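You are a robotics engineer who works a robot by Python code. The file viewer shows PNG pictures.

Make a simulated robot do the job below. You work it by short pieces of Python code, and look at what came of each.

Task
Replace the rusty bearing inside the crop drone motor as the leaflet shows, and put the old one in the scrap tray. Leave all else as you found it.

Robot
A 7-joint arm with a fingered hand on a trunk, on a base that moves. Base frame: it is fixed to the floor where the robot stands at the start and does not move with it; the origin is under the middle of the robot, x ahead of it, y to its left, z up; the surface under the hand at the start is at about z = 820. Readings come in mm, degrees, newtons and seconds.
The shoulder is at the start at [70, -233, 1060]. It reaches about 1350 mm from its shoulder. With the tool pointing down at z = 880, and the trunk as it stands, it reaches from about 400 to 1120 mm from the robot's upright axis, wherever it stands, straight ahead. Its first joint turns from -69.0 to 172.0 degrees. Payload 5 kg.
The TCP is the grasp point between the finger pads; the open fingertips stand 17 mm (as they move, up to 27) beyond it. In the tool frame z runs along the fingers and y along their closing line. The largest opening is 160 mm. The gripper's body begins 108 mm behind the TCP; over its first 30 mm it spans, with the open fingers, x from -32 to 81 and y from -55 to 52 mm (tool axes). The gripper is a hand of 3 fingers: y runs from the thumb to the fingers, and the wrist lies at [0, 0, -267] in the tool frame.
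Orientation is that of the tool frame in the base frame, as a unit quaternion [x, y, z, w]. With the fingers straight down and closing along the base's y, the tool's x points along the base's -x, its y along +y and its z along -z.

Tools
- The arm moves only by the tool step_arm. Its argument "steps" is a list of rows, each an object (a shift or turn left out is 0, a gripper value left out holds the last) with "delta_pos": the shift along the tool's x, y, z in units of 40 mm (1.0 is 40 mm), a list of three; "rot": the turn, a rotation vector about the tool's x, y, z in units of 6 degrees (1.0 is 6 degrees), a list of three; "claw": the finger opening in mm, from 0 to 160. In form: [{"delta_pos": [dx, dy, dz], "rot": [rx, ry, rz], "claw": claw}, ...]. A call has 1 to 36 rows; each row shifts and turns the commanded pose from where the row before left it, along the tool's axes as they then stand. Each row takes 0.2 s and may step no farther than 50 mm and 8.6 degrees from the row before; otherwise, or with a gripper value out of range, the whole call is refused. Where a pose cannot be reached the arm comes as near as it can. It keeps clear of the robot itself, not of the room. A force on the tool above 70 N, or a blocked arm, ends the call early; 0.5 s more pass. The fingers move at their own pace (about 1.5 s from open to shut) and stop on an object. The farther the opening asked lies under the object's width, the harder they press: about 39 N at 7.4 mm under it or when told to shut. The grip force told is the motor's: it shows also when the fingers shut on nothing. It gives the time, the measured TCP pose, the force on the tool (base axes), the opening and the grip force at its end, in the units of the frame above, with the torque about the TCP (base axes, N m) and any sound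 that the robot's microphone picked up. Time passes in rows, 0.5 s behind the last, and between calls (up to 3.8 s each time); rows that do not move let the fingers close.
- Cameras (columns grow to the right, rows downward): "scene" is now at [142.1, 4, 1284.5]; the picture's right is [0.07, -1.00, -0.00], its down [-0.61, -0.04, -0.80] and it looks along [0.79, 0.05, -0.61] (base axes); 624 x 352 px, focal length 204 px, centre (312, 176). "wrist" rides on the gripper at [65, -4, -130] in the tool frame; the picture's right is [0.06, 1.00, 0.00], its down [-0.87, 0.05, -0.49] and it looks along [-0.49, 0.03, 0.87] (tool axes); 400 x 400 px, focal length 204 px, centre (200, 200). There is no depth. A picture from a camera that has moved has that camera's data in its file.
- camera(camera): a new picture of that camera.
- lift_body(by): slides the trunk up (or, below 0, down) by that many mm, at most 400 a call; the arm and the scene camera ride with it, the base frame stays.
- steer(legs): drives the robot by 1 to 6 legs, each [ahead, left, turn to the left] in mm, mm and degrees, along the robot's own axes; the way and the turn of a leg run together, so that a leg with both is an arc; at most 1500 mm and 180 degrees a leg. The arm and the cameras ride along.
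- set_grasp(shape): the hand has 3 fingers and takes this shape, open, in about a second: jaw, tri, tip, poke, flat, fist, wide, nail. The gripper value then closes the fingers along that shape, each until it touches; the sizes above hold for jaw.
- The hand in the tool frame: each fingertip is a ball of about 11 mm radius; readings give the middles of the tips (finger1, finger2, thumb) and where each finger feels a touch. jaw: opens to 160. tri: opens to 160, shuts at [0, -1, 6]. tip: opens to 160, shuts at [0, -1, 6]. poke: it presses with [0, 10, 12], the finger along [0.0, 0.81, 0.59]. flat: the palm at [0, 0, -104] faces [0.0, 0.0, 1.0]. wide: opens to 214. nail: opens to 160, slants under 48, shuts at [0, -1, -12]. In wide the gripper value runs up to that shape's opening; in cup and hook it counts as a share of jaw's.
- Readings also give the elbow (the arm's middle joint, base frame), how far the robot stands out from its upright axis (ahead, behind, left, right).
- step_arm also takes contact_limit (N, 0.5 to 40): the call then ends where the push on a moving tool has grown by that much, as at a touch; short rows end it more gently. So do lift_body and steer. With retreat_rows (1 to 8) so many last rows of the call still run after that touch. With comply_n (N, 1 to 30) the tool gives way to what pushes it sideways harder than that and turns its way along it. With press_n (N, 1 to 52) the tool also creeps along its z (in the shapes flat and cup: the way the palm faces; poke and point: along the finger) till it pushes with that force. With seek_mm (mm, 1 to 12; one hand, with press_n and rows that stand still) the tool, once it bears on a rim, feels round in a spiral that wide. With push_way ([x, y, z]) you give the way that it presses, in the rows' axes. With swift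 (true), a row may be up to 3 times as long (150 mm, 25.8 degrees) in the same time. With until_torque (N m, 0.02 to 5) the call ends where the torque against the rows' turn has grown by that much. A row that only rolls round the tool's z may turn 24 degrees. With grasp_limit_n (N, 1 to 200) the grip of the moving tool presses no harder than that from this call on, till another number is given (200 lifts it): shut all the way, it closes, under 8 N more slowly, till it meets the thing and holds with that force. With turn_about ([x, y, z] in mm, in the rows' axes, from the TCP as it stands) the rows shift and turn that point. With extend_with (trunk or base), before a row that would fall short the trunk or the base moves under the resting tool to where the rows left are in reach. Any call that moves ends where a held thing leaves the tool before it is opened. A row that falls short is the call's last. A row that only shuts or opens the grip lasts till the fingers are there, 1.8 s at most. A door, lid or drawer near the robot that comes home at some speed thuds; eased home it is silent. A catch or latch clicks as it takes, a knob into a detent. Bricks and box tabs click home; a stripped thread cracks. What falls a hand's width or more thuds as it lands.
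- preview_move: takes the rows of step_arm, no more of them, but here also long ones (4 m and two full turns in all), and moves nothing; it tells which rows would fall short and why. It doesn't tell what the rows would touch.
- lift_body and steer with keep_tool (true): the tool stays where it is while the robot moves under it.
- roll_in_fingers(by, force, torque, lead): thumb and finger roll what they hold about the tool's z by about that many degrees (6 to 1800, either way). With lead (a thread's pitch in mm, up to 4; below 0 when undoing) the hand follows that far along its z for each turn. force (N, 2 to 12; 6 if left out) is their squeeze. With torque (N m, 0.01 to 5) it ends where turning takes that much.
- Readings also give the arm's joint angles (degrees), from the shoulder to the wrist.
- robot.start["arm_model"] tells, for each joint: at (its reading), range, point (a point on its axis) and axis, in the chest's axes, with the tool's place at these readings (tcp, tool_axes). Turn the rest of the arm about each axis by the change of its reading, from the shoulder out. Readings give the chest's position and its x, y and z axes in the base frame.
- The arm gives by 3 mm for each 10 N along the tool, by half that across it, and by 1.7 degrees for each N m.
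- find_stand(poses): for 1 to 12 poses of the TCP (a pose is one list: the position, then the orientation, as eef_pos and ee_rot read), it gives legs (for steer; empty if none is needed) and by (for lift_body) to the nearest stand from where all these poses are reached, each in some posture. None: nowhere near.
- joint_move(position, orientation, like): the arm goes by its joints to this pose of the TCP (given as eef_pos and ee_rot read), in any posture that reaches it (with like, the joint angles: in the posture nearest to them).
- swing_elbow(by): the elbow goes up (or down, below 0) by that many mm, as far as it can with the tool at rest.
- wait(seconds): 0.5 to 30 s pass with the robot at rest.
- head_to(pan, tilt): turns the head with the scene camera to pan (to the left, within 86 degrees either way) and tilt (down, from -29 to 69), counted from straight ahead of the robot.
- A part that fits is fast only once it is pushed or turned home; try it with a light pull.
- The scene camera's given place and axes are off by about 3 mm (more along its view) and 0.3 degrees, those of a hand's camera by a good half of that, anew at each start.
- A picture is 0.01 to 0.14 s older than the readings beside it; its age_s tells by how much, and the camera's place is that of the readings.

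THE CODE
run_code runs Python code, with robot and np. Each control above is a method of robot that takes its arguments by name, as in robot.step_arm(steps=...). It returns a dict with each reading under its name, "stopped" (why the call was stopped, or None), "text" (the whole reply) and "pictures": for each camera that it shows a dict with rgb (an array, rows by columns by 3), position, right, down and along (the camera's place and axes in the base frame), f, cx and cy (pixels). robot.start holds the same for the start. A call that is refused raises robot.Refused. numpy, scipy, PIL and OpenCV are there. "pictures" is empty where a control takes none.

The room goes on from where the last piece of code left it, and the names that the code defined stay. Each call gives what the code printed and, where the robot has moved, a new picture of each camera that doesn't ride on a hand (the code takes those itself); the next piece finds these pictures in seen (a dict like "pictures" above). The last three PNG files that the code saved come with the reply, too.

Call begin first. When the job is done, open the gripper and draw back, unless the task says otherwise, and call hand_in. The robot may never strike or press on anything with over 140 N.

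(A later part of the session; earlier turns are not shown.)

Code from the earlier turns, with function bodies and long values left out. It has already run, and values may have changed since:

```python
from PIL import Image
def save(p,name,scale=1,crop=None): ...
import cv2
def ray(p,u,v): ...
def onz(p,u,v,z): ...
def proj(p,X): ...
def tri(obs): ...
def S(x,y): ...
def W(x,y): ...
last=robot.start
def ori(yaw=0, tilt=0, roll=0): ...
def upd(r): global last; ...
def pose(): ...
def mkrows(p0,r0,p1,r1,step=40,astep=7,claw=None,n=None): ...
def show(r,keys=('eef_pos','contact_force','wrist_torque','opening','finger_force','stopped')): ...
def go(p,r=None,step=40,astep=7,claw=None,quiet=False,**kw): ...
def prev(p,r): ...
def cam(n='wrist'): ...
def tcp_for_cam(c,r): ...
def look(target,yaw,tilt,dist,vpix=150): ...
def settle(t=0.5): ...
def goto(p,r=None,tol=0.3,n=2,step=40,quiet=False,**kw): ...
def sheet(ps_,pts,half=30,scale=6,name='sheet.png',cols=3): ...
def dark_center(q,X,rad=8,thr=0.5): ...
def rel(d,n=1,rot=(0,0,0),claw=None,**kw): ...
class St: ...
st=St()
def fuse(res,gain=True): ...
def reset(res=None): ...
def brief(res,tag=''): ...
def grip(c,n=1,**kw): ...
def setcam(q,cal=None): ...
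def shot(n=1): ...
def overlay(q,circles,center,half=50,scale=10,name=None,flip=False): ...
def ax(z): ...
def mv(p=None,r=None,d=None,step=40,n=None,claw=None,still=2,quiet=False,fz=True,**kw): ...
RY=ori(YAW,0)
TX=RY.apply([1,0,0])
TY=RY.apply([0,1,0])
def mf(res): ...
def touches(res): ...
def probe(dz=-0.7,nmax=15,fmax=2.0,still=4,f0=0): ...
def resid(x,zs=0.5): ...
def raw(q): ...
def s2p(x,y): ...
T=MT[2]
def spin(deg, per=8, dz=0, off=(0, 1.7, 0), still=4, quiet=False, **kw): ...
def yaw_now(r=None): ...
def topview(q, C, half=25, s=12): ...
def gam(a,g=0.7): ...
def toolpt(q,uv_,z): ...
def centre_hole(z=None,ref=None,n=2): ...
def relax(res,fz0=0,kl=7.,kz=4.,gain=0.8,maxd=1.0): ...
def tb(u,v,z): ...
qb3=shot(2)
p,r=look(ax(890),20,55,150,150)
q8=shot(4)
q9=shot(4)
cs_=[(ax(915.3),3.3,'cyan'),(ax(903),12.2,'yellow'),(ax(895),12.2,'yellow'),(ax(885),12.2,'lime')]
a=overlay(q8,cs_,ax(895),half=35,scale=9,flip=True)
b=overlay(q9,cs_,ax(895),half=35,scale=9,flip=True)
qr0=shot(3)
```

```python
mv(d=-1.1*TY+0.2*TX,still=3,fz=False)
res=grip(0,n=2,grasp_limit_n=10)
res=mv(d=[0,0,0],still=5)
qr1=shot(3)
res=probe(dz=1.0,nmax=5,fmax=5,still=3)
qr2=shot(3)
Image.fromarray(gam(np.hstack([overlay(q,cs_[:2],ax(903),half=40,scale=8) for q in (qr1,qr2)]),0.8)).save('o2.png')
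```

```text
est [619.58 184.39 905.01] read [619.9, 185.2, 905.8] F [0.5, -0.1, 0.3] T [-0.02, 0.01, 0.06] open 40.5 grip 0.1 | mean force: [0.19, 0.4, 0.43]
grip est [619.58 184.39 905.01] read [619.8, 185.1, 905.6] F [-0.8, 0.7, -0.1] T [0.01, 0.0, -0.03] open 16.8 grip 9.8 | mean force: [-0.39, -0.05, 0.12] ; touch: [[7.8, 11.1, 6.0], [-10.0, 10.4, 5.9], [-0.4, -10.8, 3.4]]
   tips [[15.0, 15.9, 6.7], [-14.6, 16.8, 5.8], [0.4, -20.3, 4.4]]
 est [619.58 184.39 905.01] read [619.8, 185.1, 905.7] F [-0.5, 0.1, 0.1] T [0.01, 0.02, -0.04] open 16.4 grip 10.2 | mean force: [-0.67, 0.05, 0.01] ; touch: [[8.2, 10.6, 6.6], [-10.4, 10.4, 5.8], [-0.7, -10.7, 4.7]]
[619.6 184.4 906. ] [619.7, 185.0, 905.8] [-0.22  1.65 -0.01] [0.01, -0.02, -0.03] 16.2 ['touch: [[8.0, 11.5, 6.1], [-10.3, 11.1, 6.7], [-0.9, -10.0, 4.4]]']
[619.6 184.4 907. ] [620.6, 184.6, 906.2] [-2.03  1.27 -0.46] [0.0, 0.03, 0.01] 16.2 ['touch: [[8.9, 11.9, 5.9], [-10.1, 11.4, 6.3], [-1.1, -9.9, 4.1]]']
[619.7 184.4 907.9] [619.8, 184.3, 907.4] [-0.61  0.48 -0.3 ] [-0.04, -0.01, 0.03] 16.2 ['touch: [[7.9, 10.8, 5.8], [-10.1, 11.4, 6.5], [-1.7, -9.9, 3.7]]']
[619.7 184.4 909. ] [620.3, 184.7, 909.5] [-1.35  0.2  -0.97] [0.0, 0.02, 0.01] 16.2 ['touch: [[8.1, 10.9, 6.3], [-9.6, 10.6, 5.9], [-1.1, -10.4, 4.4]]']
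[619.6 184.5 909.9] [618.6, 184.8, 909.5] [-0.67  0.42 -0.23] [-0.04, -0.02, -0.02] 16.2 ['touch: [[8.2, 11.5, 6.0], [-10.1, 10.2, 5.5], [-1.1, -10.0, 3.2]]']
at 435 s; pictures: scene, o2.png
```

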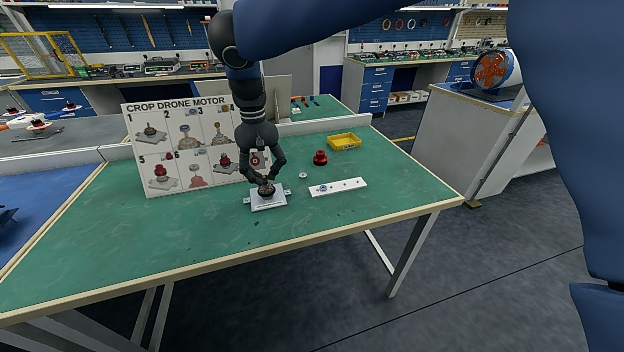

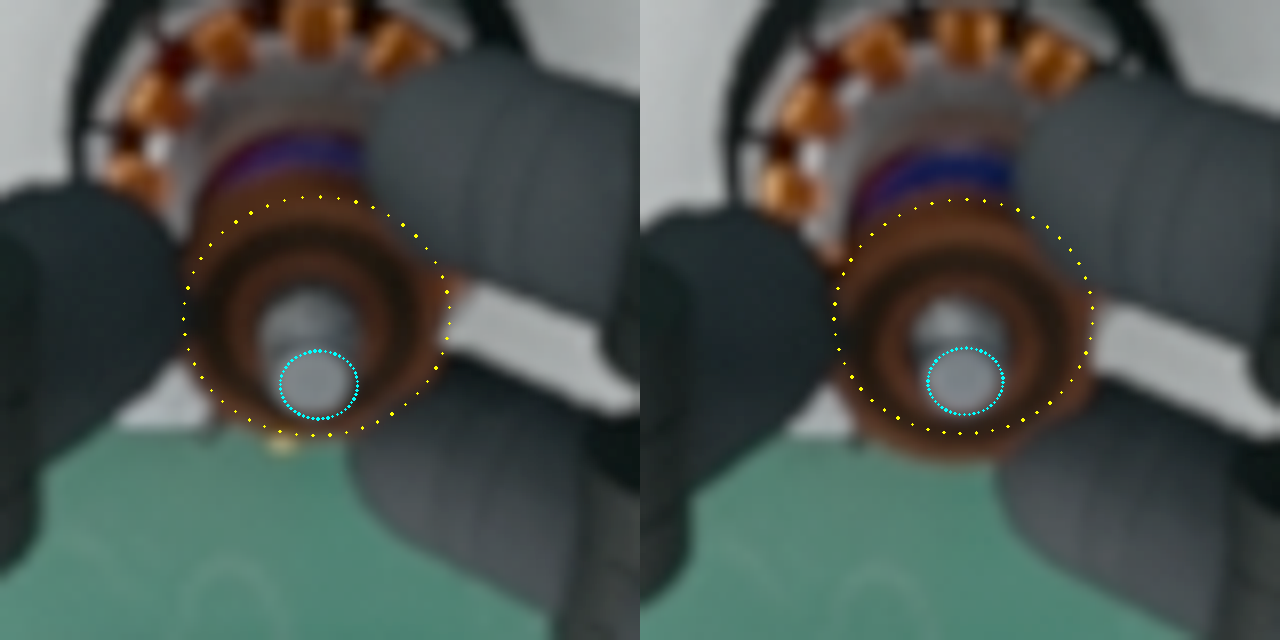

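```python
refs={}
for z in (918,924,929,970):
    res=mv([st.p[0],st.p[1],z],step=2 if z<930 else 8,contact_limit=5,still=3,fz=False)
    refs[z]=shot(3)
    if res['stopped']: break
Image.fromarray(gam(np.hstack([Image.fromarray(q['rgb']).crop((165,135,240,215)).resize((375,400),Image.BICUBIC) for q in refs.values()]),0.8)).save('o2.png')
mv([900,-110,975],RY,step=30)
qt=shot(); save(qt,'w.png',2.5)
```

```text
est [619.63 184.46 918.  ] read [620.2, 185.1, 915.9] F [0.6, -0.2, 0.1] T [-0.02, 0.02, 0.03] open 15.7 grip 10.1 | mean force: [-0.05, 0.35, -0.18] ; touch: [[7.5, 11.2, 6.1], [-9.7, 11.5, 6.0], [-0.7, -10.9, 5.7]]
 est [619.63 184.46 924.  ] read [620.1, 185.0, 925.0] F [0.7, -0.6, -0.4] T [-0.01, 0.0, 0.04] open 15.7 grip 10.0 | mean force: [0.15, 0.14, -0.08] ; touch: [[8.1, 11.1, 5.7], [-10.0, 11.4, 5.5], [-0.8, -11.9, 5.3]]
 est [619.63 184.46 929.  ] read [620.0, 185.9, 928.8] F [1.2, -1.1, -0.3] T [0.04, 0.01, -0.04] open 15.7 grip 10.2 | mean force: [0.05, -0.12, -0.24] ; touch: [[7.8, 11.2, 6.5], [-9.7, 10.9, 5.6], [-0.7, -11.2, 5.4]]
 est [619.63 184.46 970.  ] read [618.2, 184.6, 969.2] F [-0.4, 0.9, -1.3] T [0.02, 0.02, -0.02] open 15.7 grip 9.8 | mean force: [-0.06, 0.08, 0.01] ; touch: [[8.2, 10.4, 6.1], [-10.0, 11.3, 6.1], [-0.3, -11.0, 4.9]]
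 est [ 900.12 -110.05  975.02] read [901.0, -110.4, 975.2] F [-0.6, -0.5, -0.3] T [-0.01, -0.04, 0.01] open 15.6 grip 9.2 | mean force: [0.38, -0.48, -0.12] ; touch: [[8.3, 10.5, 7.0], [-9.5, 10.5, 6.1], [-1.5, -11.4, 4.9]]
at 445 s; pictures: scene, o2.png, w.png
```

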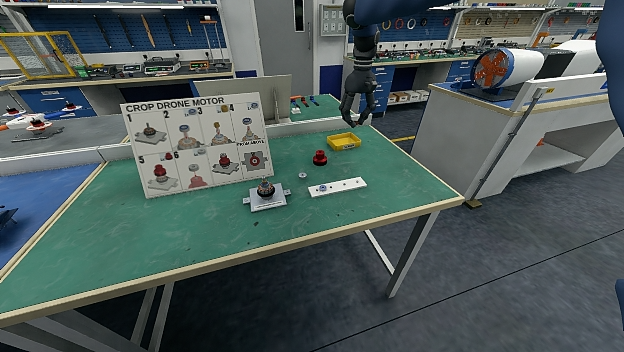

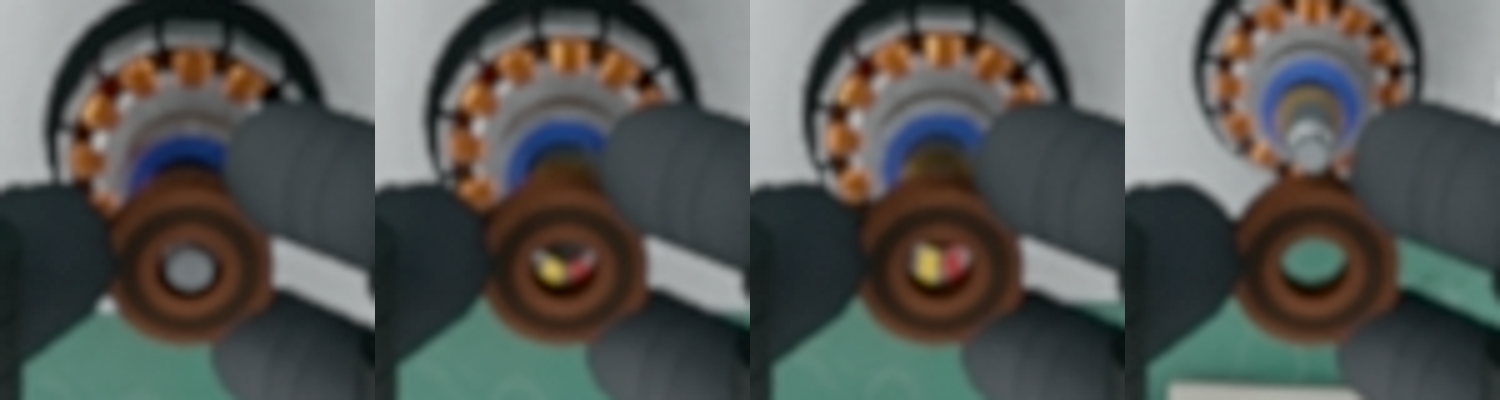

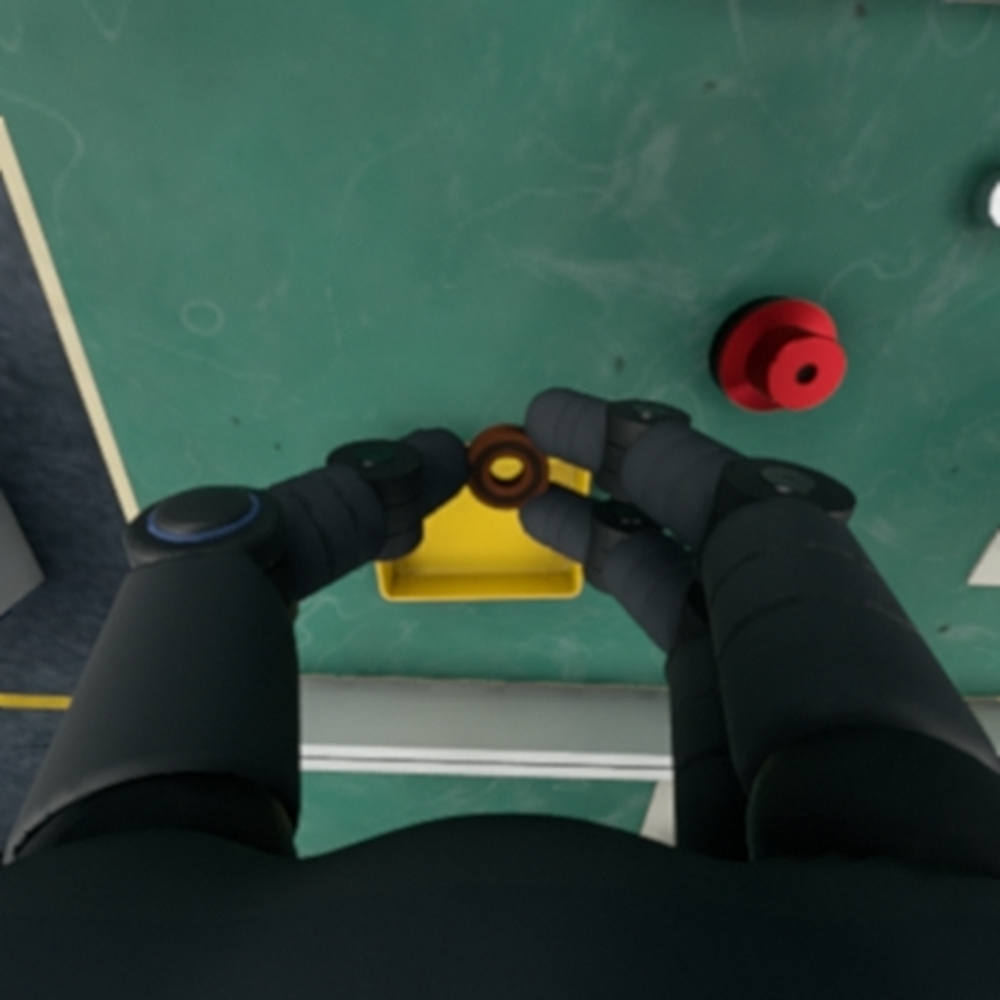

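```python
mv([1010,-80,960],RY,step=30,still=3)
qt2=shot(2); save(qt2,'w.png',5,(110,50,290,230))
```

```text
est [1010.17  -79.85  959.94] read [1011.5, -78.6, 959.5] F [-0.2, -0.4, 0.1] T [0.0, -0.01, 0.03] open 15.6 grip 9.9 | mean force: [0.15, 0.04, 0.14] ; touch: [[7.2, 11.2, 6.4], [-10.5, 11.5, 6.3], [-0.6, -10.7, 5.0]]
at 447 s; pictures: scene, w.png
```

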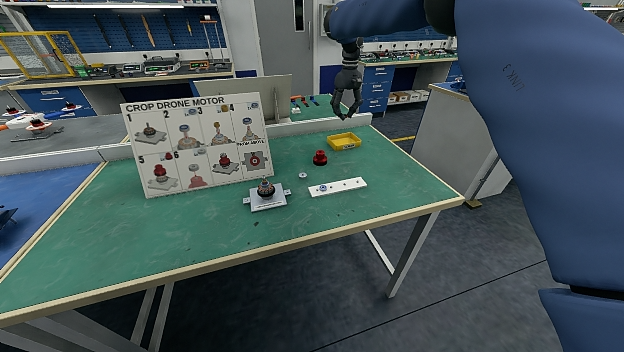

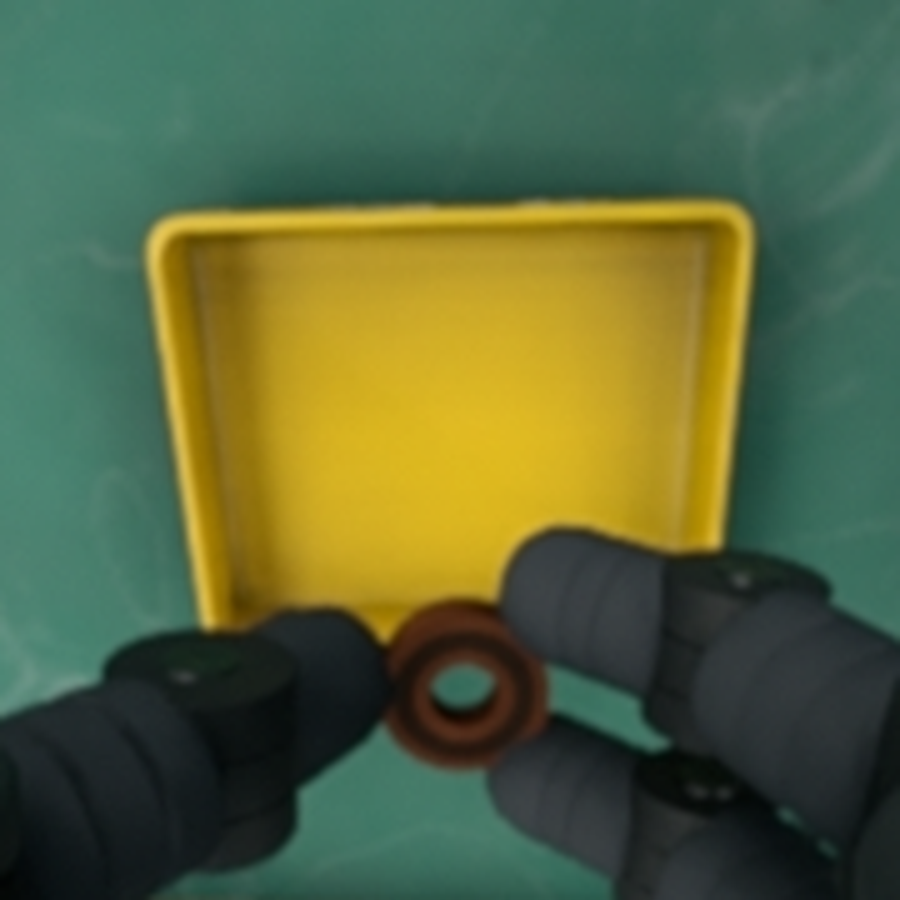

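```python
def c2(x,y): return (110+x/5,50+y/5)
print(tri([(qt,*W(381,599)),(qt2,*c2(203,655))]))
print(tri([(qt,*W(590,470)),(qt2,*c2(752,203))]))
for z in (845,850):
    cs=[onz(qt2,*c2(150,218),z),onz(qt2,*c2(752,203),z),onz(qt,*W(381,599),z),onz(qt,*W(582,597),z)]
    print(np.array(cs),np.mean(cs,0),np.linalg.norm(cs[0]-cs[1]),np.linalg.norm(cs[2]-cs[3]),np.linalg.norm(cs[0]-cs[2]))
```

```text
(array([1076.21, -120.45,  844.94]), [array([-0.8,  0.1]), array([ 1., -0.])])
(array([929.24, -47.45, 864.87]), [array([-1.7, -0.4]), array([2.3, 0.4])])
[[ 982.43 -161.98  845.  ]
 [ 928.16  -44.73  845.  ]
 [1075.49 -119.24  845.  ]
 [1020.76    2.33  845.  ]] [1001.71  -80.91  845.  ] 129.19283462816185 133.32405071297214 102.40094828429953
[[ 981.77 -160.85  850.  ]
 [ 928.6   -45.98  850.  ]
 [1070.99 -119.57  850.  ]
 [1017.3    -0.32  850.  ]] [999.66 -81.68 850.  ] 126.5797304357698 130.7824026392464 98.31009628828346
at 447 s; pictures: none, as the robot has not moved
```

```python
mv([1000,-81,885],ori(24,0),step=25,quiet=True)
res=mv([1000,-81,848],step=5,contact_limit=3,still=3)
if not res['stopped']:
    res=probe(dz=-1.0,nmax=10,fmax=1.0,still=3)
```

```text
est [999.92 -81.11 848.15] read [999.1, -82.2, 849.6] F [0.0, -0.5, -0.4] T [0.04, -0.02, 0.0] open 16.1 grip 9.8 | mean force: [-0.15, -0.12, -0.19] ; touch: [[8.3, 11.1, 6.3], [-9.6, 10.5, 6.2], [-0.5, -11.1, 4.3]]
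[999.9 -81.2 847.2] [999.2, -82.4, 848.1] [ 0.03 -0.15 -0.2 ] [0.0, 0.01, -0.02] 16.1 ['touch: [[8.2, 11.7, 5.8], [-10.2, 10.0, 5.8], [-0.9, -12.1, 3.6]]']
[999.7 -81.2 846.3] [998.1, -80.7, 847.5] [-0.08 -0.26 -0.11] [0.02, -0.01, -0.03] 16.1 ['touch: [[8.1, 11.1, 6.4], [-10.0, 10.0, 6.1], [-0.9, -11.4, 4.0]]']
[999.6 -81.1 845.4] [998.4, -80.6, 845.7] [-0.23  0.05 -0.05] [0.0, 0.0, 0.04] 16.1 ['touch: [[7.6, 10.6, 5.8], [-10.2, 9.8, 5.9], [-0.7, -11.6, 4.2]]']
[999.7 -81.2 844.5] [1000.3, -81.8, 846.5] [ 0.    0.01 -0.21] [0.02, 0.0, 0.0] 15.9 ['touch: [[8.2, 10.9, 5.4], [-9.9, 11.1, 5.5], [-0.6, -11.1, 5.5]]']
[999.6 -81.1 843.6] [999.1, -80.6, 844.3] [ 0.34 -0.05  0.08] [0.01, -0.04, 0.01] 15.8 ['touch: [[7.8, 11.7, 6.2], [-10.2, 10.5, 6.3], [-1.4, -10.8, 4.9]]']
[999.6 -81.2 842.6] [999.4, -81.7, 842.8] [-0.21  0.3   0.04] [0.0, -0.02, 0.0] 15.8 ['touch: [[8.9, 10.1, 6.0], [-10.0, 11.6, 6.1], [-0.6, -10.9, 4.9]]']
[999.6 -81.1 841.6] [999.4, -80.3, 842.3] [ 0.44 -0.05  0.43] [0.01, 0.05, -0.02] 15.8 ['touch: [[10.1, 12.1, 9.6], [-9.7, 11.6, 5.2], [-1.3, -10.3, 4.8]]']
[999.6 -81.1 840.7] [999.5, -80.4, 842.1] [-0.44  0.72  3.43] [0.05, 0.03, -0.04] 15.9 ['touch: [[11.5, 11.5, 10.2], [-10.9, 11.4, 8.5], [-1.3, -10.4, 4.2]]']
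at 459 s; pictures: scene
```

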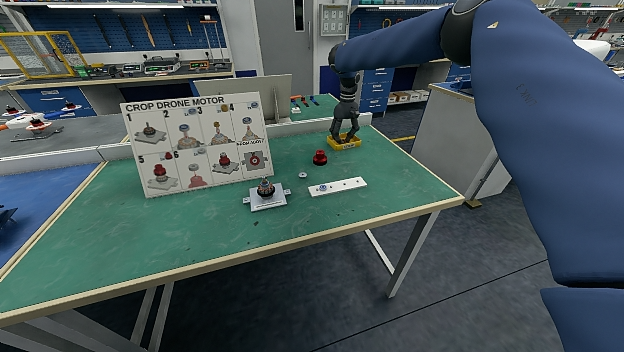

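```python
mv(d=[0,0,2.2],quiet=True)
grip(30)
mv(d=[0,0,90],step=15,quiet=True)
qt3=shot(); save(qt3,'w.png',4,(100,50,300,250))
NB=np.array([664.3,5.6,838.])
mv([NB[0],NB[1],940],ori(20,0),step=35,quiet=True)
grip(60)
mv([NB[0],NB[1],940],ori(110,0),quiet=True)
res=mv([NB[0],NB[1],880],ori(110,0),step=20,still=4); print(res['joint angles'])
qn0=shot(3)
overlay(qn0,[(NB,12.7),(NB,5)],NB,half=60,scale=8,name='o.png')
```

```text
grip est [999.56 -81.05 842.89] read [998.4, -80.0, 842.4] F [-0.6, 0.0, 0.1] T [0.01, -0.01, 0.03] open 30.0 grip 0.1 | mean force: [-0.02, 0.2, -0.07]
   tips [[14.7, 25.2, 6.1], [-14.9, 25.6, 5.6], [0.8, -26.7, 4.8]]
grip est [664.27   5.74 940.11] read [664.1, 7.0, 941.1] F [0.2, 0.0, -0.2] T [0.01, 0.03, -0.02] open 60.0 grip 0.0 | mean force: [-0.1, 0.1, 0.04]
   tips [[15.1, 41.2, 5.8], [-15.5, 40.8, 6.7], [-0.1, -42.1, 4.9]]
 est [664.22   5.61 880.03] read [663.5, 5.7, 880.3] F [0.7, -0.7, 0.3] T [0.02, 0.0, 0.02] open 60.0 grip 0.1 | mean force: [-0.06, 0.3, -0.16]
[131.4, 16.8, -121.3, 113.3, -58.1, 29.3, -15.9]
at 472 s; pictures: scene, w.png, o.png
```

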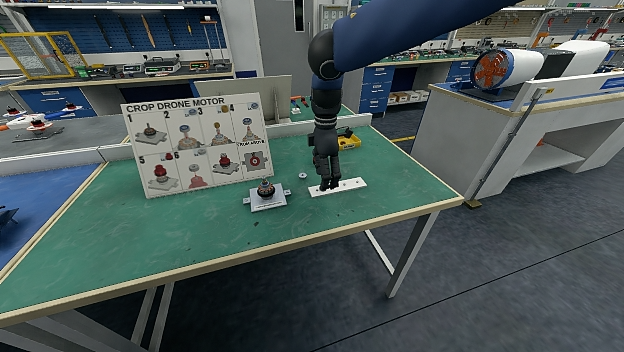

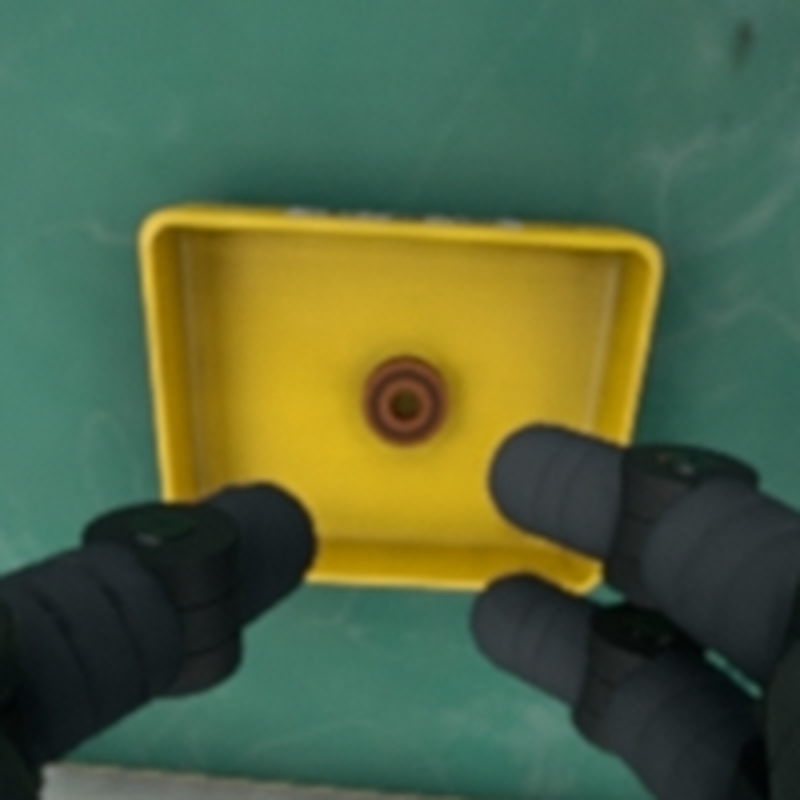

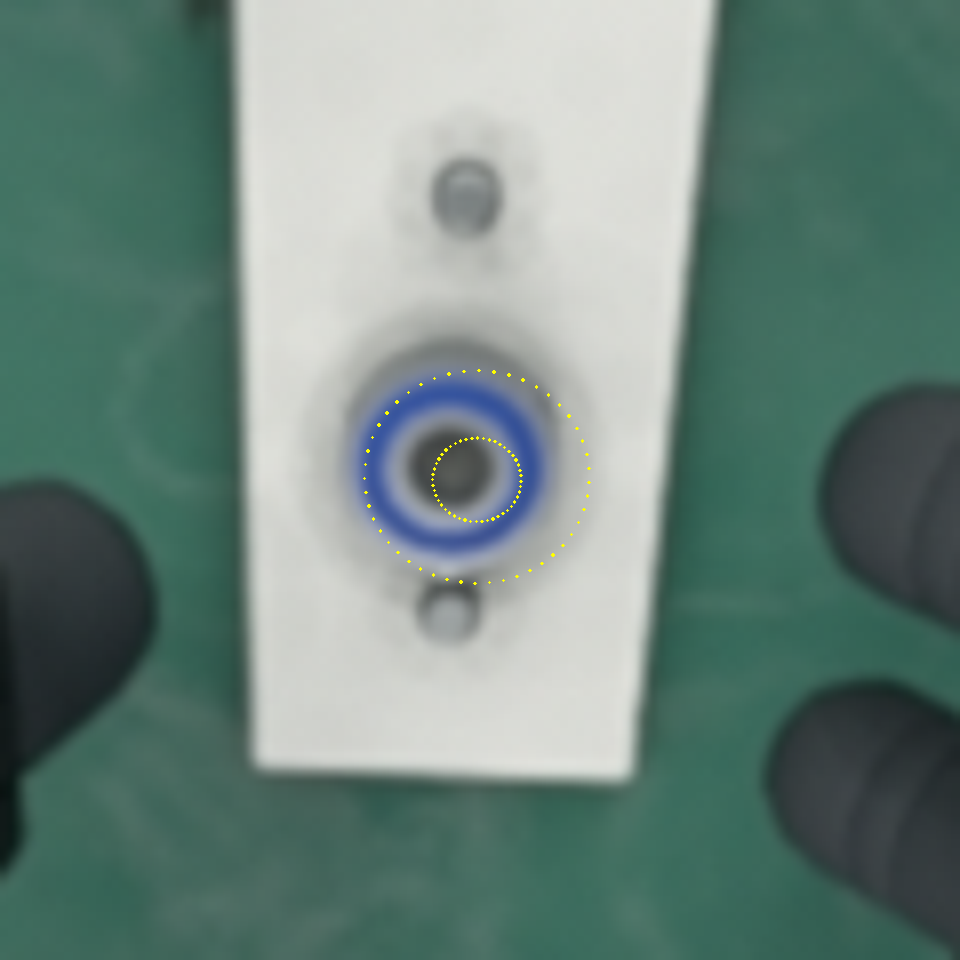

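```python
def blue_center(q,X,rad=22):
    u,v=proj(q,X); a=q['rgb'].astype(float); b=(a[...,2]-a[...,0])/(a.sum(2)+1)
    yy,xx=np.mgrid[0:400,0:400]
    for it in range(3):
        m=(xx+.5-u)**2+(yy+.5-v)**2<rad**2
        bb=np.where(m&(a[...,2]>a[...,1]*1.08),b,0); w=(bb>0.5*bb.max()).astype(np.uint8)
        pts=np.argwhere(w)[:,::-1].astype(np.float32)+.5
        hull=cv2.convexHull(pts)[:,0]; M=cv2.moments(hull); u,v=M['m10']/M['m00'],M['m01']/M['m00']
    return u,v
obs=[(qn0,*blue_center(qn0,NB))]
for yaw,z in ((20,885),(65,870),(150,870),(110,865)):
    mv([666,6.5,z],ori(yaw,0),still=4,quiet=True); q=shot(2); obs.append((q,*blue_center(q,NB)))
X,e=tri(obs); print(X,e)
for o in obs: print(onz(*o,836),onz(*o,838))
```

```text
[666.84   5.76 836.08] [array([0.6, 0.3]), array([-0.1,  0.2]), array([0.3, 0.3]), array([-0. , -0.1]), array([-0.4, -0.6])]
[667.44   5.78 836.  ] [667.7    5.09 838.  ]
[666.65   5.77 836.  ] [665.98   5.49 838.  ]
[667.04   5.45 836.  ] [666.74   4.73 838.  ]
[666.72   5.79 836.  ] [667.42   5.44 838.  ]
[666.27   6.12 836.  ] [666.59   5.38 838.  ]
at 483 s; pictures: scene
```

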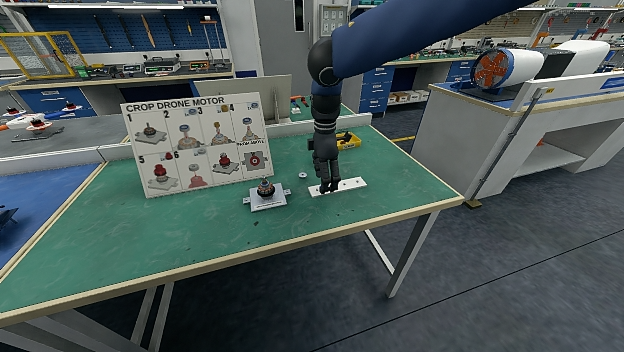

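```python
NB=X.copy(); R110=ori(110,0)
grip(28)
tgt=NB-R110.apply([0.2,2.2,0]); tgt[2]=851
mv(tgt,R110,step=4,still=4)
q=shot(2); c=blue_center(q,NB); tp=toolpt(q,c,836); print(tp)
mv(d=st.r.apply([tp[0]-0.3,tp[1]-2.2,0]),still=3,fz=False)
res=probe(dz=-0.8,nmax=9,fmax=0.8,still=4)
q=shot(2); c=blue_center(q,NB); tp=toolpt(q,c,836); print(tp)
overlay(q,[(NB,12.7),(NB,5)],NB,half=50,scale=8,name='o.png')
```

```text
grip est [665.86   6.53 864.97] read [664.4, 6.8, 864.7] F [0.3, -0.3, 0.6] T [-0.03, -0.03, -0.02] open 27.7 grip 0.0 | mean force: [0.08, -0.06, 0.03]
   tips [[15.9, 24.3, 6.4], [-15.1, 22.5, 5.5], [0.0, -24.2, 4.6]]
 est [668.87   6.74 851.14] read [669.2, 7.1, 852.6] F [0.1, -0.6, -0.2] T [-0.03, 0.02, 0.0] open 28.5 grip 0.0 | mean force: [0.13, 0.16, 0.02]
[ 0.99  2.79 15.14]
 est [668.55   5.89 851.14] read [669.0, 6.9, 851.8] F [0.4, -0.9, 0.1] T [0.01, 0.0, 0.02] open 28.5 grip 0.0 | mean force: [-0.1, -0.12, -0.15]
[668.5   5.9 850.4] [667.4, 6.5, 850.7] [-0.23  0.11  0.06] [0.0, 0.02, 0.02] 28.5 []
[668.4   6.  849.5] [667.7, 7.1, 849.2] [-0.05 -0.23 -0.12] [-0.01, 0.0, -0.01] 28.5 []
[668.3   6.1 848.7] [667.1, 7.3, 847.8] [-0.2   0.    0.21] [0.0, 0.0, 0.03] 28.5 []
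[668.2   6.1 847.9] [667.1, 6.3, 848.0] [-0.19  0.07  0.02] [0.03, 0.0, 0.01] 28.5 []
[668.2   6.2 847.1] [667.4, 7.4, 847.4] [-0.12 -0.19  0.41] [0.0, -0.05, -0.01] 28.5 []
[668.1   6.2 846.3] [667.3, 6.4, 845.9] [-0.1   0.02  0.15] [-0.01, -0.01, -0.01] 28.5 []
[668.1   6.2 845.5] [667.3, 6.4, 845.9] [-0.18 -0.15  0.04] [-0.04, 0.0, 0.03] 28.5 []
[668.    6.2 844.8] [667.0, 6.4, 845.9] [-0.59 -0.07  2.41] [-0.05, 0.1, 0.01] 27.1 ['touch: [[15.2, 23.1, 19.0], [-14.4, 23.8, 19.1], -]']
[0.97 1.17 8.76]
at 496 s; pictures: scene, o.png
```

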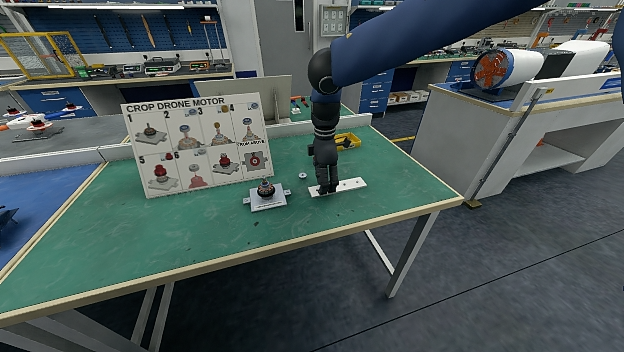

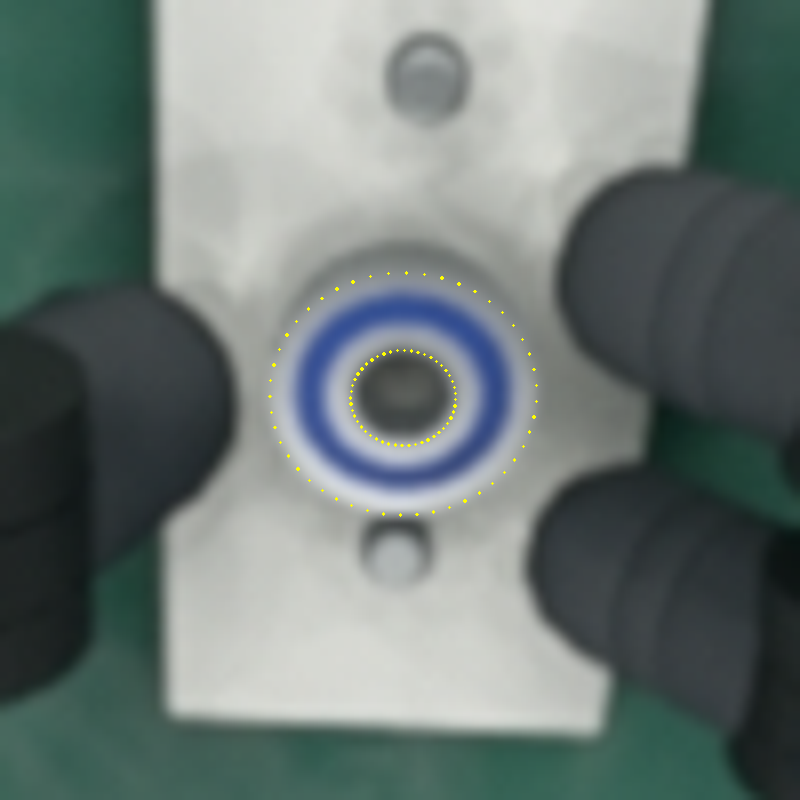

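```python
mv(d=np.array([0,0,0.6])+st.r.apply([0.4,-0.5,0]),still=3,fz=False)
res=grip(0,n=2,grasp_limit_n=6)
res=mv(d=[0,0,0],still=5)
qa=shot(2)
res=mv(d=[0,0,12],step=2,still=3)
qb=shot(2)
def crop(q,box=(160,145,245,230),s=8): return np.array(Image.fromarray(q['rgb']).crop(box).resize(((box[2]-box[0])*s,(box[3]-box[1])*s),Image.BICUBIC))
Image.fromarray(gam(np.hstack([crop(qa),crop(qb)]),0.8)).save('o.png')
print(last['fingertips'])
```

```text
est [668.63   6.03 845.37] read [668.7, 5.9, 846.5] F [-0.9, 1.2, 3.3] T [-0.06, 0.06, -0.03] open 28.3 grip 0.0 | mean force: [-0.75, 0.43, 3.23] ; touch: [[16.1, 22.3, 18.4], -, -]
grip est [668.63   6.03 845.37] read [668.9, 5.2, 846.3] F [2.7, 0.8, 3.8] T [0.04, -0.09, 0.02] open 11.6 grip 6.2 | mean force: [0.67, 0.29, 3.33] ; touch: [[10.3, 10.9, 11.3], [-8.9, 10.8, 11.4], [3.2, -16.4, 15.0]]
   tips [[14.4, 16.3, 6.4], [-14.8, 16.7, 6.5], [-0.5, -19.9, 6.1]]
 est [668.63   6.03 845.37] read [668.8, 5.1, 846.3] F [2.5, 0.7, 2.7] T [0.03, -0.09, 0.02] open 11.5 grip 5.9 | mean force: [2.95, 1.11, 3.09] ; touch: [[9.9, 11.1, 10.7], [-10.2, 10.8, 10.2], [2.9, -16.1, 15.3]]
 est [668.62   6.05 857.44] read [668.5, 6.4, 858.7] F [0.2, -0.3, -0.6] T [-0.03, 0.01, 0.01] open 7.3 grip 6.0 | mean force: [-0.22, -0.09, -0.29] ; touch: [[9.4, 9.7, 16.1], [-9.6, 8.8, 16.6], [0.9, -12.9, 16.7]]
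[[15.3, 12.0, 5.1], [-14.6, 11.8, 4.4], [0.4, -12.4, 2.6]]
at 502 s; pictures: scene, o.png
```

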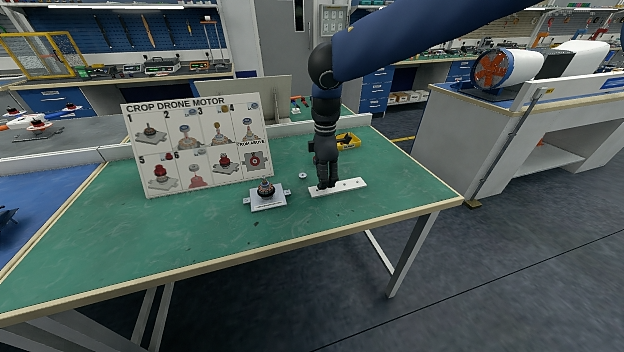

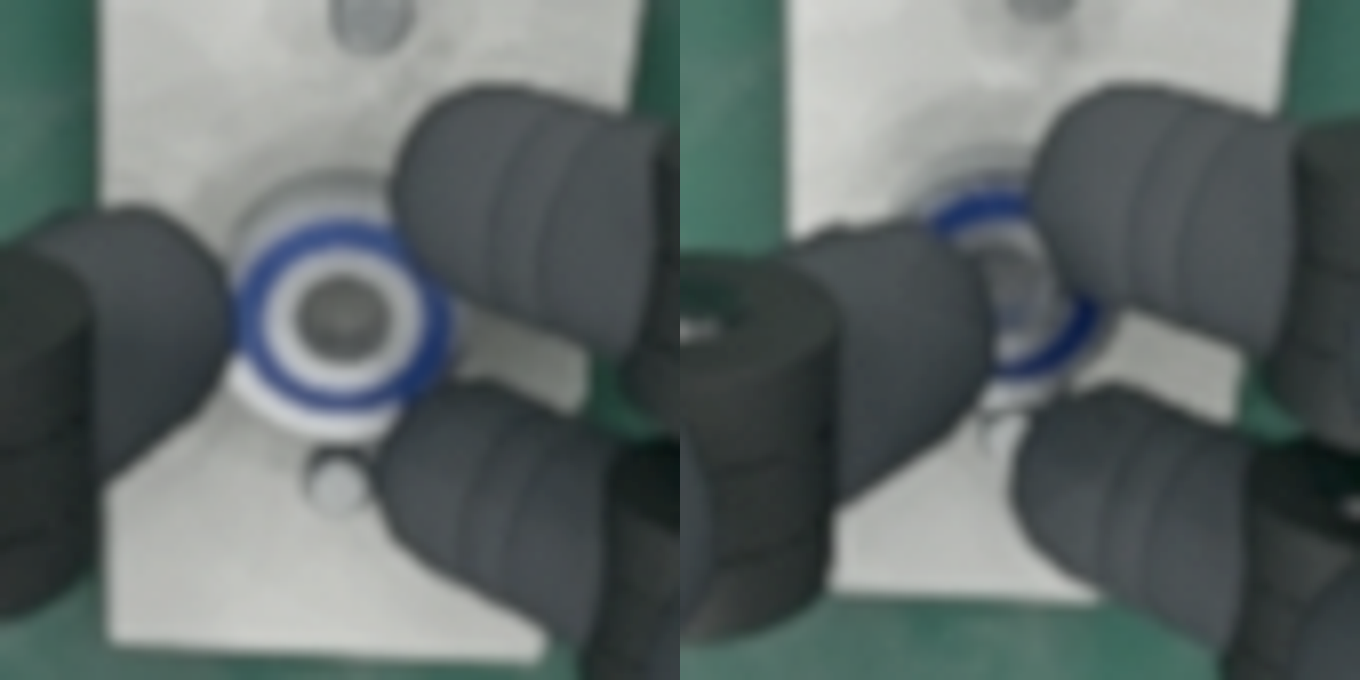

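```python
res=probe(dz=-1.5,nmax=6,fmax=1.0,still=2)
grip(30)
mv(d=[0,0,20],step=5,still=3)
q=shot(2); c=blue_center(q,NB); print(onz(q,*c,836))
a=overlay(q,[(NB,12.7),(NB,5)],NB,half=45,scale=8)
mv(d=[0,0,20],step=10,quiet=True)
r=upd(robot.set_grasp(shape='nail')); print(r['fingertips'])
grip(36)
q=shot(2)
b=overlay(q,[(NB,12.7),(NB,5)],NB+[0,0,20],half=60,scale=6)
Image.fromarray(gam(np.hstack([a,b]),0.8)).save('o.png')
```

```text
[668.6   6.1 855.9] [669.0, 6.2, 856.2] [-0.15 -0.24 -0.37] [-0.01, 0.0, -0.02] 7.3 ['touch: [[9.3, 9.3, 17.2], [-9.5, 9.3, 17.4], [1.6, -13.5, 17.2]]']
[668.7   6.1 854.4] [668.8, 6.1, 854.2] [-0.04  0.05 -0.27] [0.0, -0.04, 0.02] 7.3 ['touch: [[8.4, 8.5, 16.5], [-9.4, 8.9, 17.2], [1.3, -13.1, 16.9]]']
[668.6   6.1 852.9] [666.8, 6.1, 853.2] [ 0.04  0.34 -0.44] [0.03, -0.02, 0.03] 7.3 ['touch: [[8.6, 9.2, 17.6], [-8.9, 9.0, 17.1], [1.1, -12.8, 17.3]]']
[668.6   6.  851.5] [668.3, 5.8, 852.2] [-0.16 -0.12  0.06] [0.01, 0.01, 0.0] 7.3 ['touch: [[8.6, 9.1, 17.3], [-9.4, 9.7, 17.5], [1.3, -12.9, 17.2]]']
[668.6   6.1 850. ] [668.9, 7.8, 851.5] [-0.53 -0.3   1.29] [-0.03, 0.01, 0.0] 7.4 ['touch: [[9.1, 9.2, 16.8], [-8.8, 8.9, 16.8], [1.0, -13.0, 16.7]]']
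grip est [668.57   6.12 850.05] read [669.0, 7.8, 851.0] F [-0.6, -0.1, -0.3] T [0.0, 0.0, -0.01] open 30.3 grip 0.0 | mean force: [0.0, -0.04, 0.59]
   tips [[14.7, 25.9, 6.2], [-14.7, 25.2, 5.9], [0.0, -27.4, 5.1]]
 est [668.55   6.18 870.04] read [668.1, 7.5, 869.8] F [-0.4, 0.4, -0.1] T [0.0, -0.01, -0.01] open 30.3 grip 0.1 | mean force: [0.06, 0.07, -0.03]
[669.41   6.   836.  ]
[[14.5, 88.8, 7.1], [-15.1, 87.5, 7.5], [-0.4, -89.6, 5.7]]
grip est [668.58   6.2  890.05] read [669.1, 6.4, 890.2] F [0.3, -0.4, -0.4] T [0.02, -0.01, -0.01] open 36.5 grip 0.0 | mean force: [-0.01, -0.15, 0.18]
   tips [[15.4, 29.9, -11.9], [-15.6, 27.7, -12.0], [-0.5, -30.3, -12.9]]
at 513 s; pictures: scene, o.png
```

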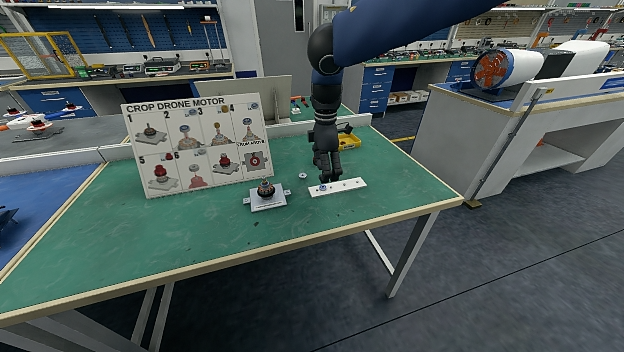

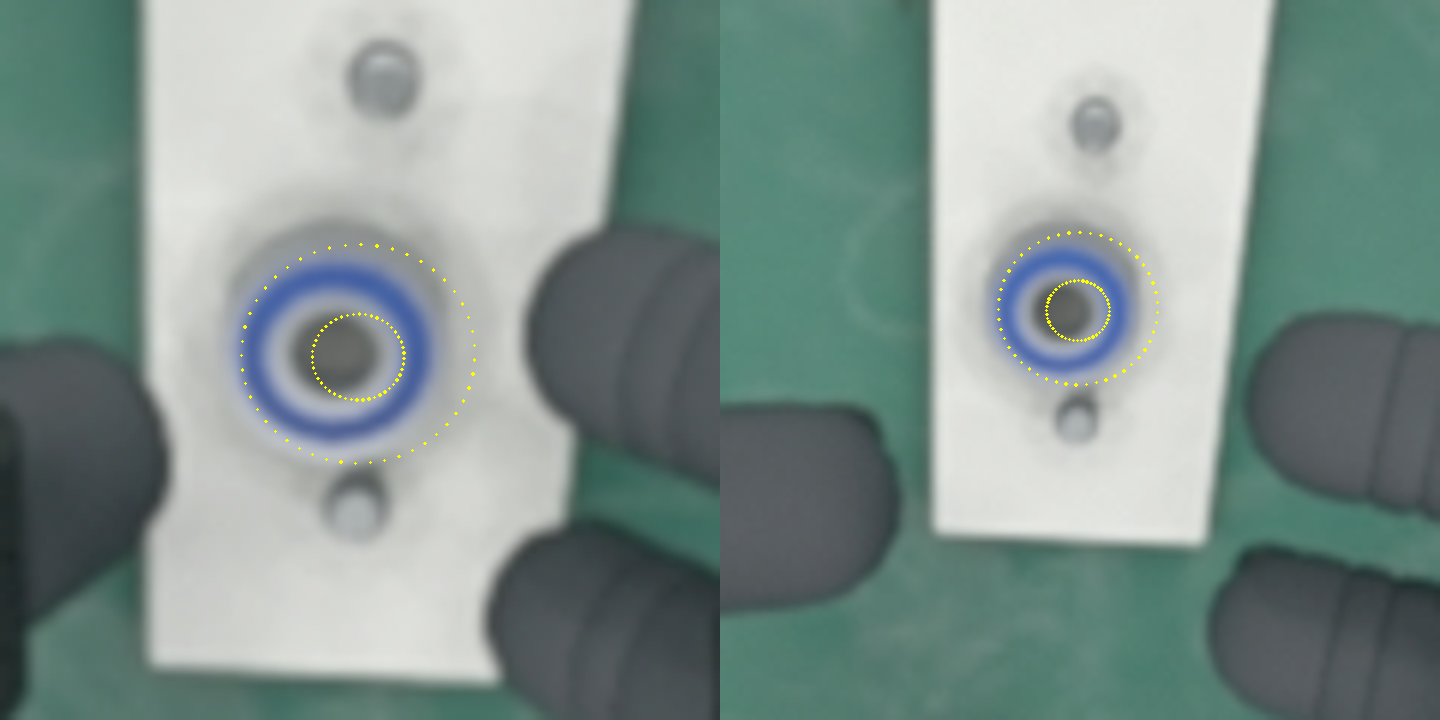

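```python
NB=np.array([669.3,6.0,836.])
grip(30)
tgt=NB-R110.apply([0.3,1.5,0]); tgt[2]=850
mv(tgt,R110,step=8,still=4)
q=shot(2); c=blue_center(q,NB); tp=toolpt(q,c,836); print(tp)
mv(d=st.r.apply([tp[0]-0.5,tp[1]-1.5,0])+[0,0,-10],step=2,still=3,fz=False,contact_limit=3)
res=probe(dz=-1.0,nmax=16,fmax=0.8,still=3)
q=shot(2); c=blue_center(q,NB); tp=toolpt(q,c,836); print(tp,last['fingertips'])
overlay(q,[(NB,12.7),(NB,5)],NB,half=50,scale=8,name='o.png')
```

```text
grip est [668.58   6.2  890.05] read [669.1, 6.4, 890.3] F [0.7, -0.3, 1.0] T [-0.01, 0.0, -0.02] open 29.0 grip 0.0 | mean force: [0.04, -0.16, 0.16]
   tips [[15.4, 26.3, -11.2], [-14.7, 25.5, -11.5], [0.0, -27.6, -12.2]]
 est [670.56   6.79 850.01] read [669.4, 6.7, 850.3] F [-0.6, 0.4, 0.5] T [-0.02, 0.01, -0.01] open 29.0 grip 0.1 | mean force: [-0.02, -0.08, 0.04]
[-0.36 -0.27 14.01]
 est [671.93   8.2  840.01] read [670.8, 6.6, 841.1] F [-0.5, 0.2, -0.2] T [-0.02, 0.0, 0.02] open 29.0 grip 0.0 | mean force: [0.03, 0.01, 0.11]
[671.9   8.2 839. ] [670.2, 7.4, 839.4] [ 0.17 -0.2  -0.16] [0.02, 0.03, 0.03] 29.0 []
[671.8   8.1 838. ] [671.5, 5.6, 837.1] [ 0.04 -0.03  0.17] [-0.01, -0.02, 0.01] 29.0 []
[671.8   8.1 837. ] [671.8, 7.5, 837.0] [ 0.2  -0.01  0.18] [0.0, 0.0, 0.0] 29.0 []
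[671.8   8.  836. ] [671.8, 7.5, 837.0] [ 0.02 -0.11  0.11] [-0.01, -0.02, -0.01] 29.0 []
[671.8   8.1 835. ] [671.0, 8.8, 835.0] [-0.03 -0.16 -0.16] [-0.01, 0.02, 0.03] 29.0 []
[671.8   8.  834. ] [670.2, 7.6, 833.9] [-0.09  0.21  0.06] [0.01, 0.02, 0.0] 29.0 []
[671.7   8.  833.1] [671.4, 7.7, 834.2] [0.11 0.32 0.04] [-0.04, 0.0, 0.01] 29.0 []
[671.7   8.  832.1] [671.5, 6.8, 831.9] [-0.01  0.    0.07] [-0.02, 0.01, 0.01] 29.0 []
[671.7   8.1 831.1] [669.6, 10.0, 831.1] [ 0.08  0.12 -0.1 ] [0.01, -0.01, -0.03] 29.0 []
[671.6   8.1 830. ] [670.6, 8.8, 828.8] [-0.24  0.21  0.11] [0.02, -0.01, -0.03] 29.0 []
[671.6   8.1 829. ] [671.2, 9.4, 829.2] [-0.01  0.04  0.29] [0.03, -0.03, 0.01] 29.0 []
[671.6   8.1 828. ] [671.9, 8.7, 828.1] [0.13 0.08 0.22] [0.01, 0.02, -0.03] 29.0 []
[671.6   8.2 827.1] [671.7, 8.7, 827.9] [-0.29  0.52 -0.01] [0.01, 0.01, 0.01] 29.0 []
[671.7   8.1 826.1] [672.7, 7.4, 826.5] [-0.65  0.17  2.41] [0.0, 0.06, 0.03] 30.2 ['touch: [-, [-18.1, 19.0, -0.9], -]']
[ 0.54  3.13 -9.93] [[15.3, 25.2, -11.6], [-15.1, 26.5, -12.6], [0.0, -27.6, -12.2]]
at 532 s; pictures: scene, o.png
```

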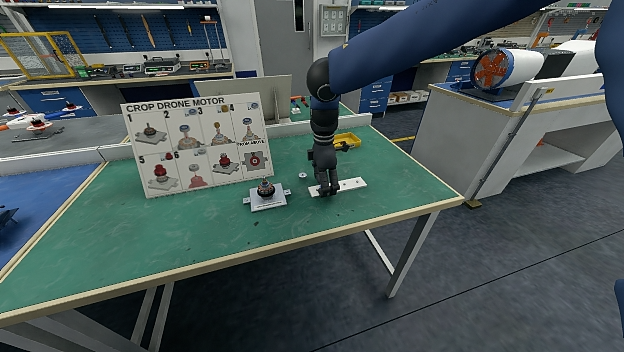

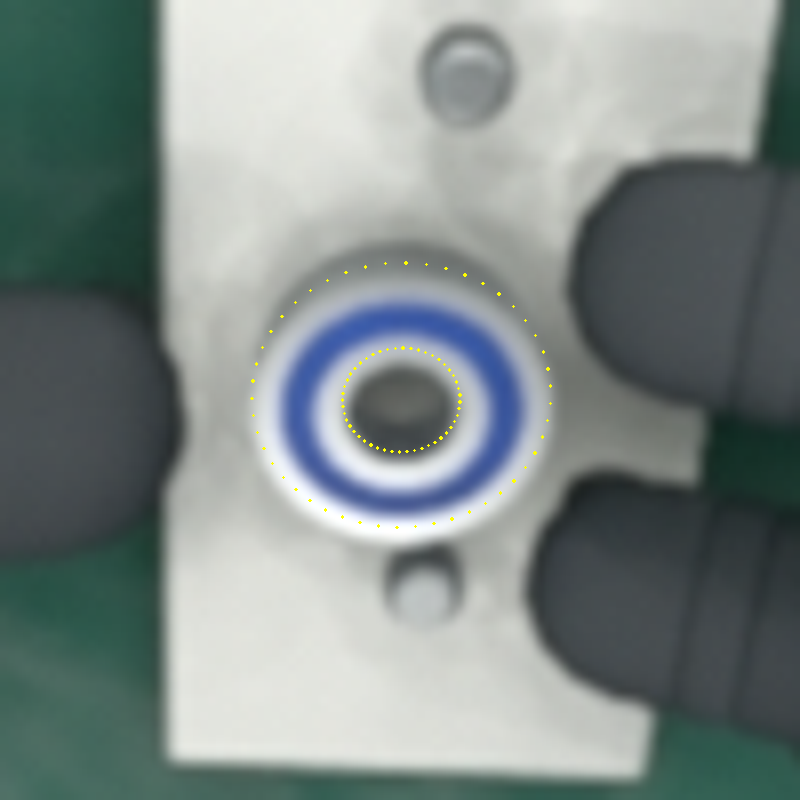

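```python
mv(d=[0,0,1.3],still=2,fz=False)
mv(d=st.r.apply([0.1,1.4,0]),still=3,fz=False)
grip(24)
res=grip(0,n=2,grasp_limit_n=5)
res=mv(d=[0,0,0],still=5)
qa=shot(2)
res=mv(d=[0,0,3],step=1,still=4,fz=False)
qb=shot(2)
Image.fromarray(gam(np.hstack([crop(qa,(160,155,245,240)),crop(qb,(160,155,245,240))]),0.8)).save('o.png')
print(last['fingertips'])
```

```text
est [671.66   8.13 827.37] read [672.7, 8.7, 827.1] F [0.9, -0.8, 0.1] T [-0.01, 0.01, 0.02] open 30.0 grip 0.0 | mean force: [-0.26, 0.19, 0.08]
 est [670.38   7.56 827.37] read [669.5, 7.3, 828.6] F [-0.3, 0.6, -0.5] T [0.02, 0.0, -0.02] open 30.0 grip 0.3 | mean force: [0.04, -0.15, -0.49]
grip est [670.38   7.56 827.37] read [669.5, 7.2, 828.5] F [0.6, -0.2, 0.0] T [0.0, 0.01, 0.03] open 23.9 grip 0.1 | mean force: [0.11, 0.06, -0.17]
   tips [[15.6, 22.4, -11.9], [-15.5, 22.8, -11.6], [-0.1, -24.0, -12.7]]
grip est [670.38   7.56 827.37] read [669.5, 7.2, 828.7] F [-0.3, -0.1, 0.3] T [0.0, 0.01, 0.0] open 14.9 grip 4.6 | mean force: [-0.06, -0.05, 0.66] ; touch: [[8.9, 11.1, -2.7], [-8.6, 10.8, -2.7], [1.2, -10.2, -8.4]]
   tips [[15.2, 17.9, -11.7], [-14.9, 17.9, -10.3], [0.0, -20.4, -13.1]]
 est [670.38   7.56 827.37] read [670.8, 6.2, 828.0] F [-0.2, -0.5, 0.8] T [-0.01, -0.01, 0.01] open 14.6 grip 5.2 | mean force: [-0.07, -0.21, 0.89] ; touch: [[8.8, 10.8, -2.4], [-9.0, 11.3, -3.1], [1.0, -11.2, -8.9]]
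 est [670.38   7.56 830.37] read [670.3, 6.5, 829.1] F [0.1, -0.4, 0.3] T [0.01, 0.0, -0.01] open 14.5 grip 5.3 | mean force: [-0.09, 0.06, -0.04] ; touch: [[9.0, 11.5, -3.6], [-9.3, 11.2, -2.8], [1.1, -10.8, -8.0]]
[[15.2, 17.9, -11.7], [-14.9, 17.9, -10.3], [0.0, -20.4, -13.1]]
at 539 s; pictures: scene, o.png
```

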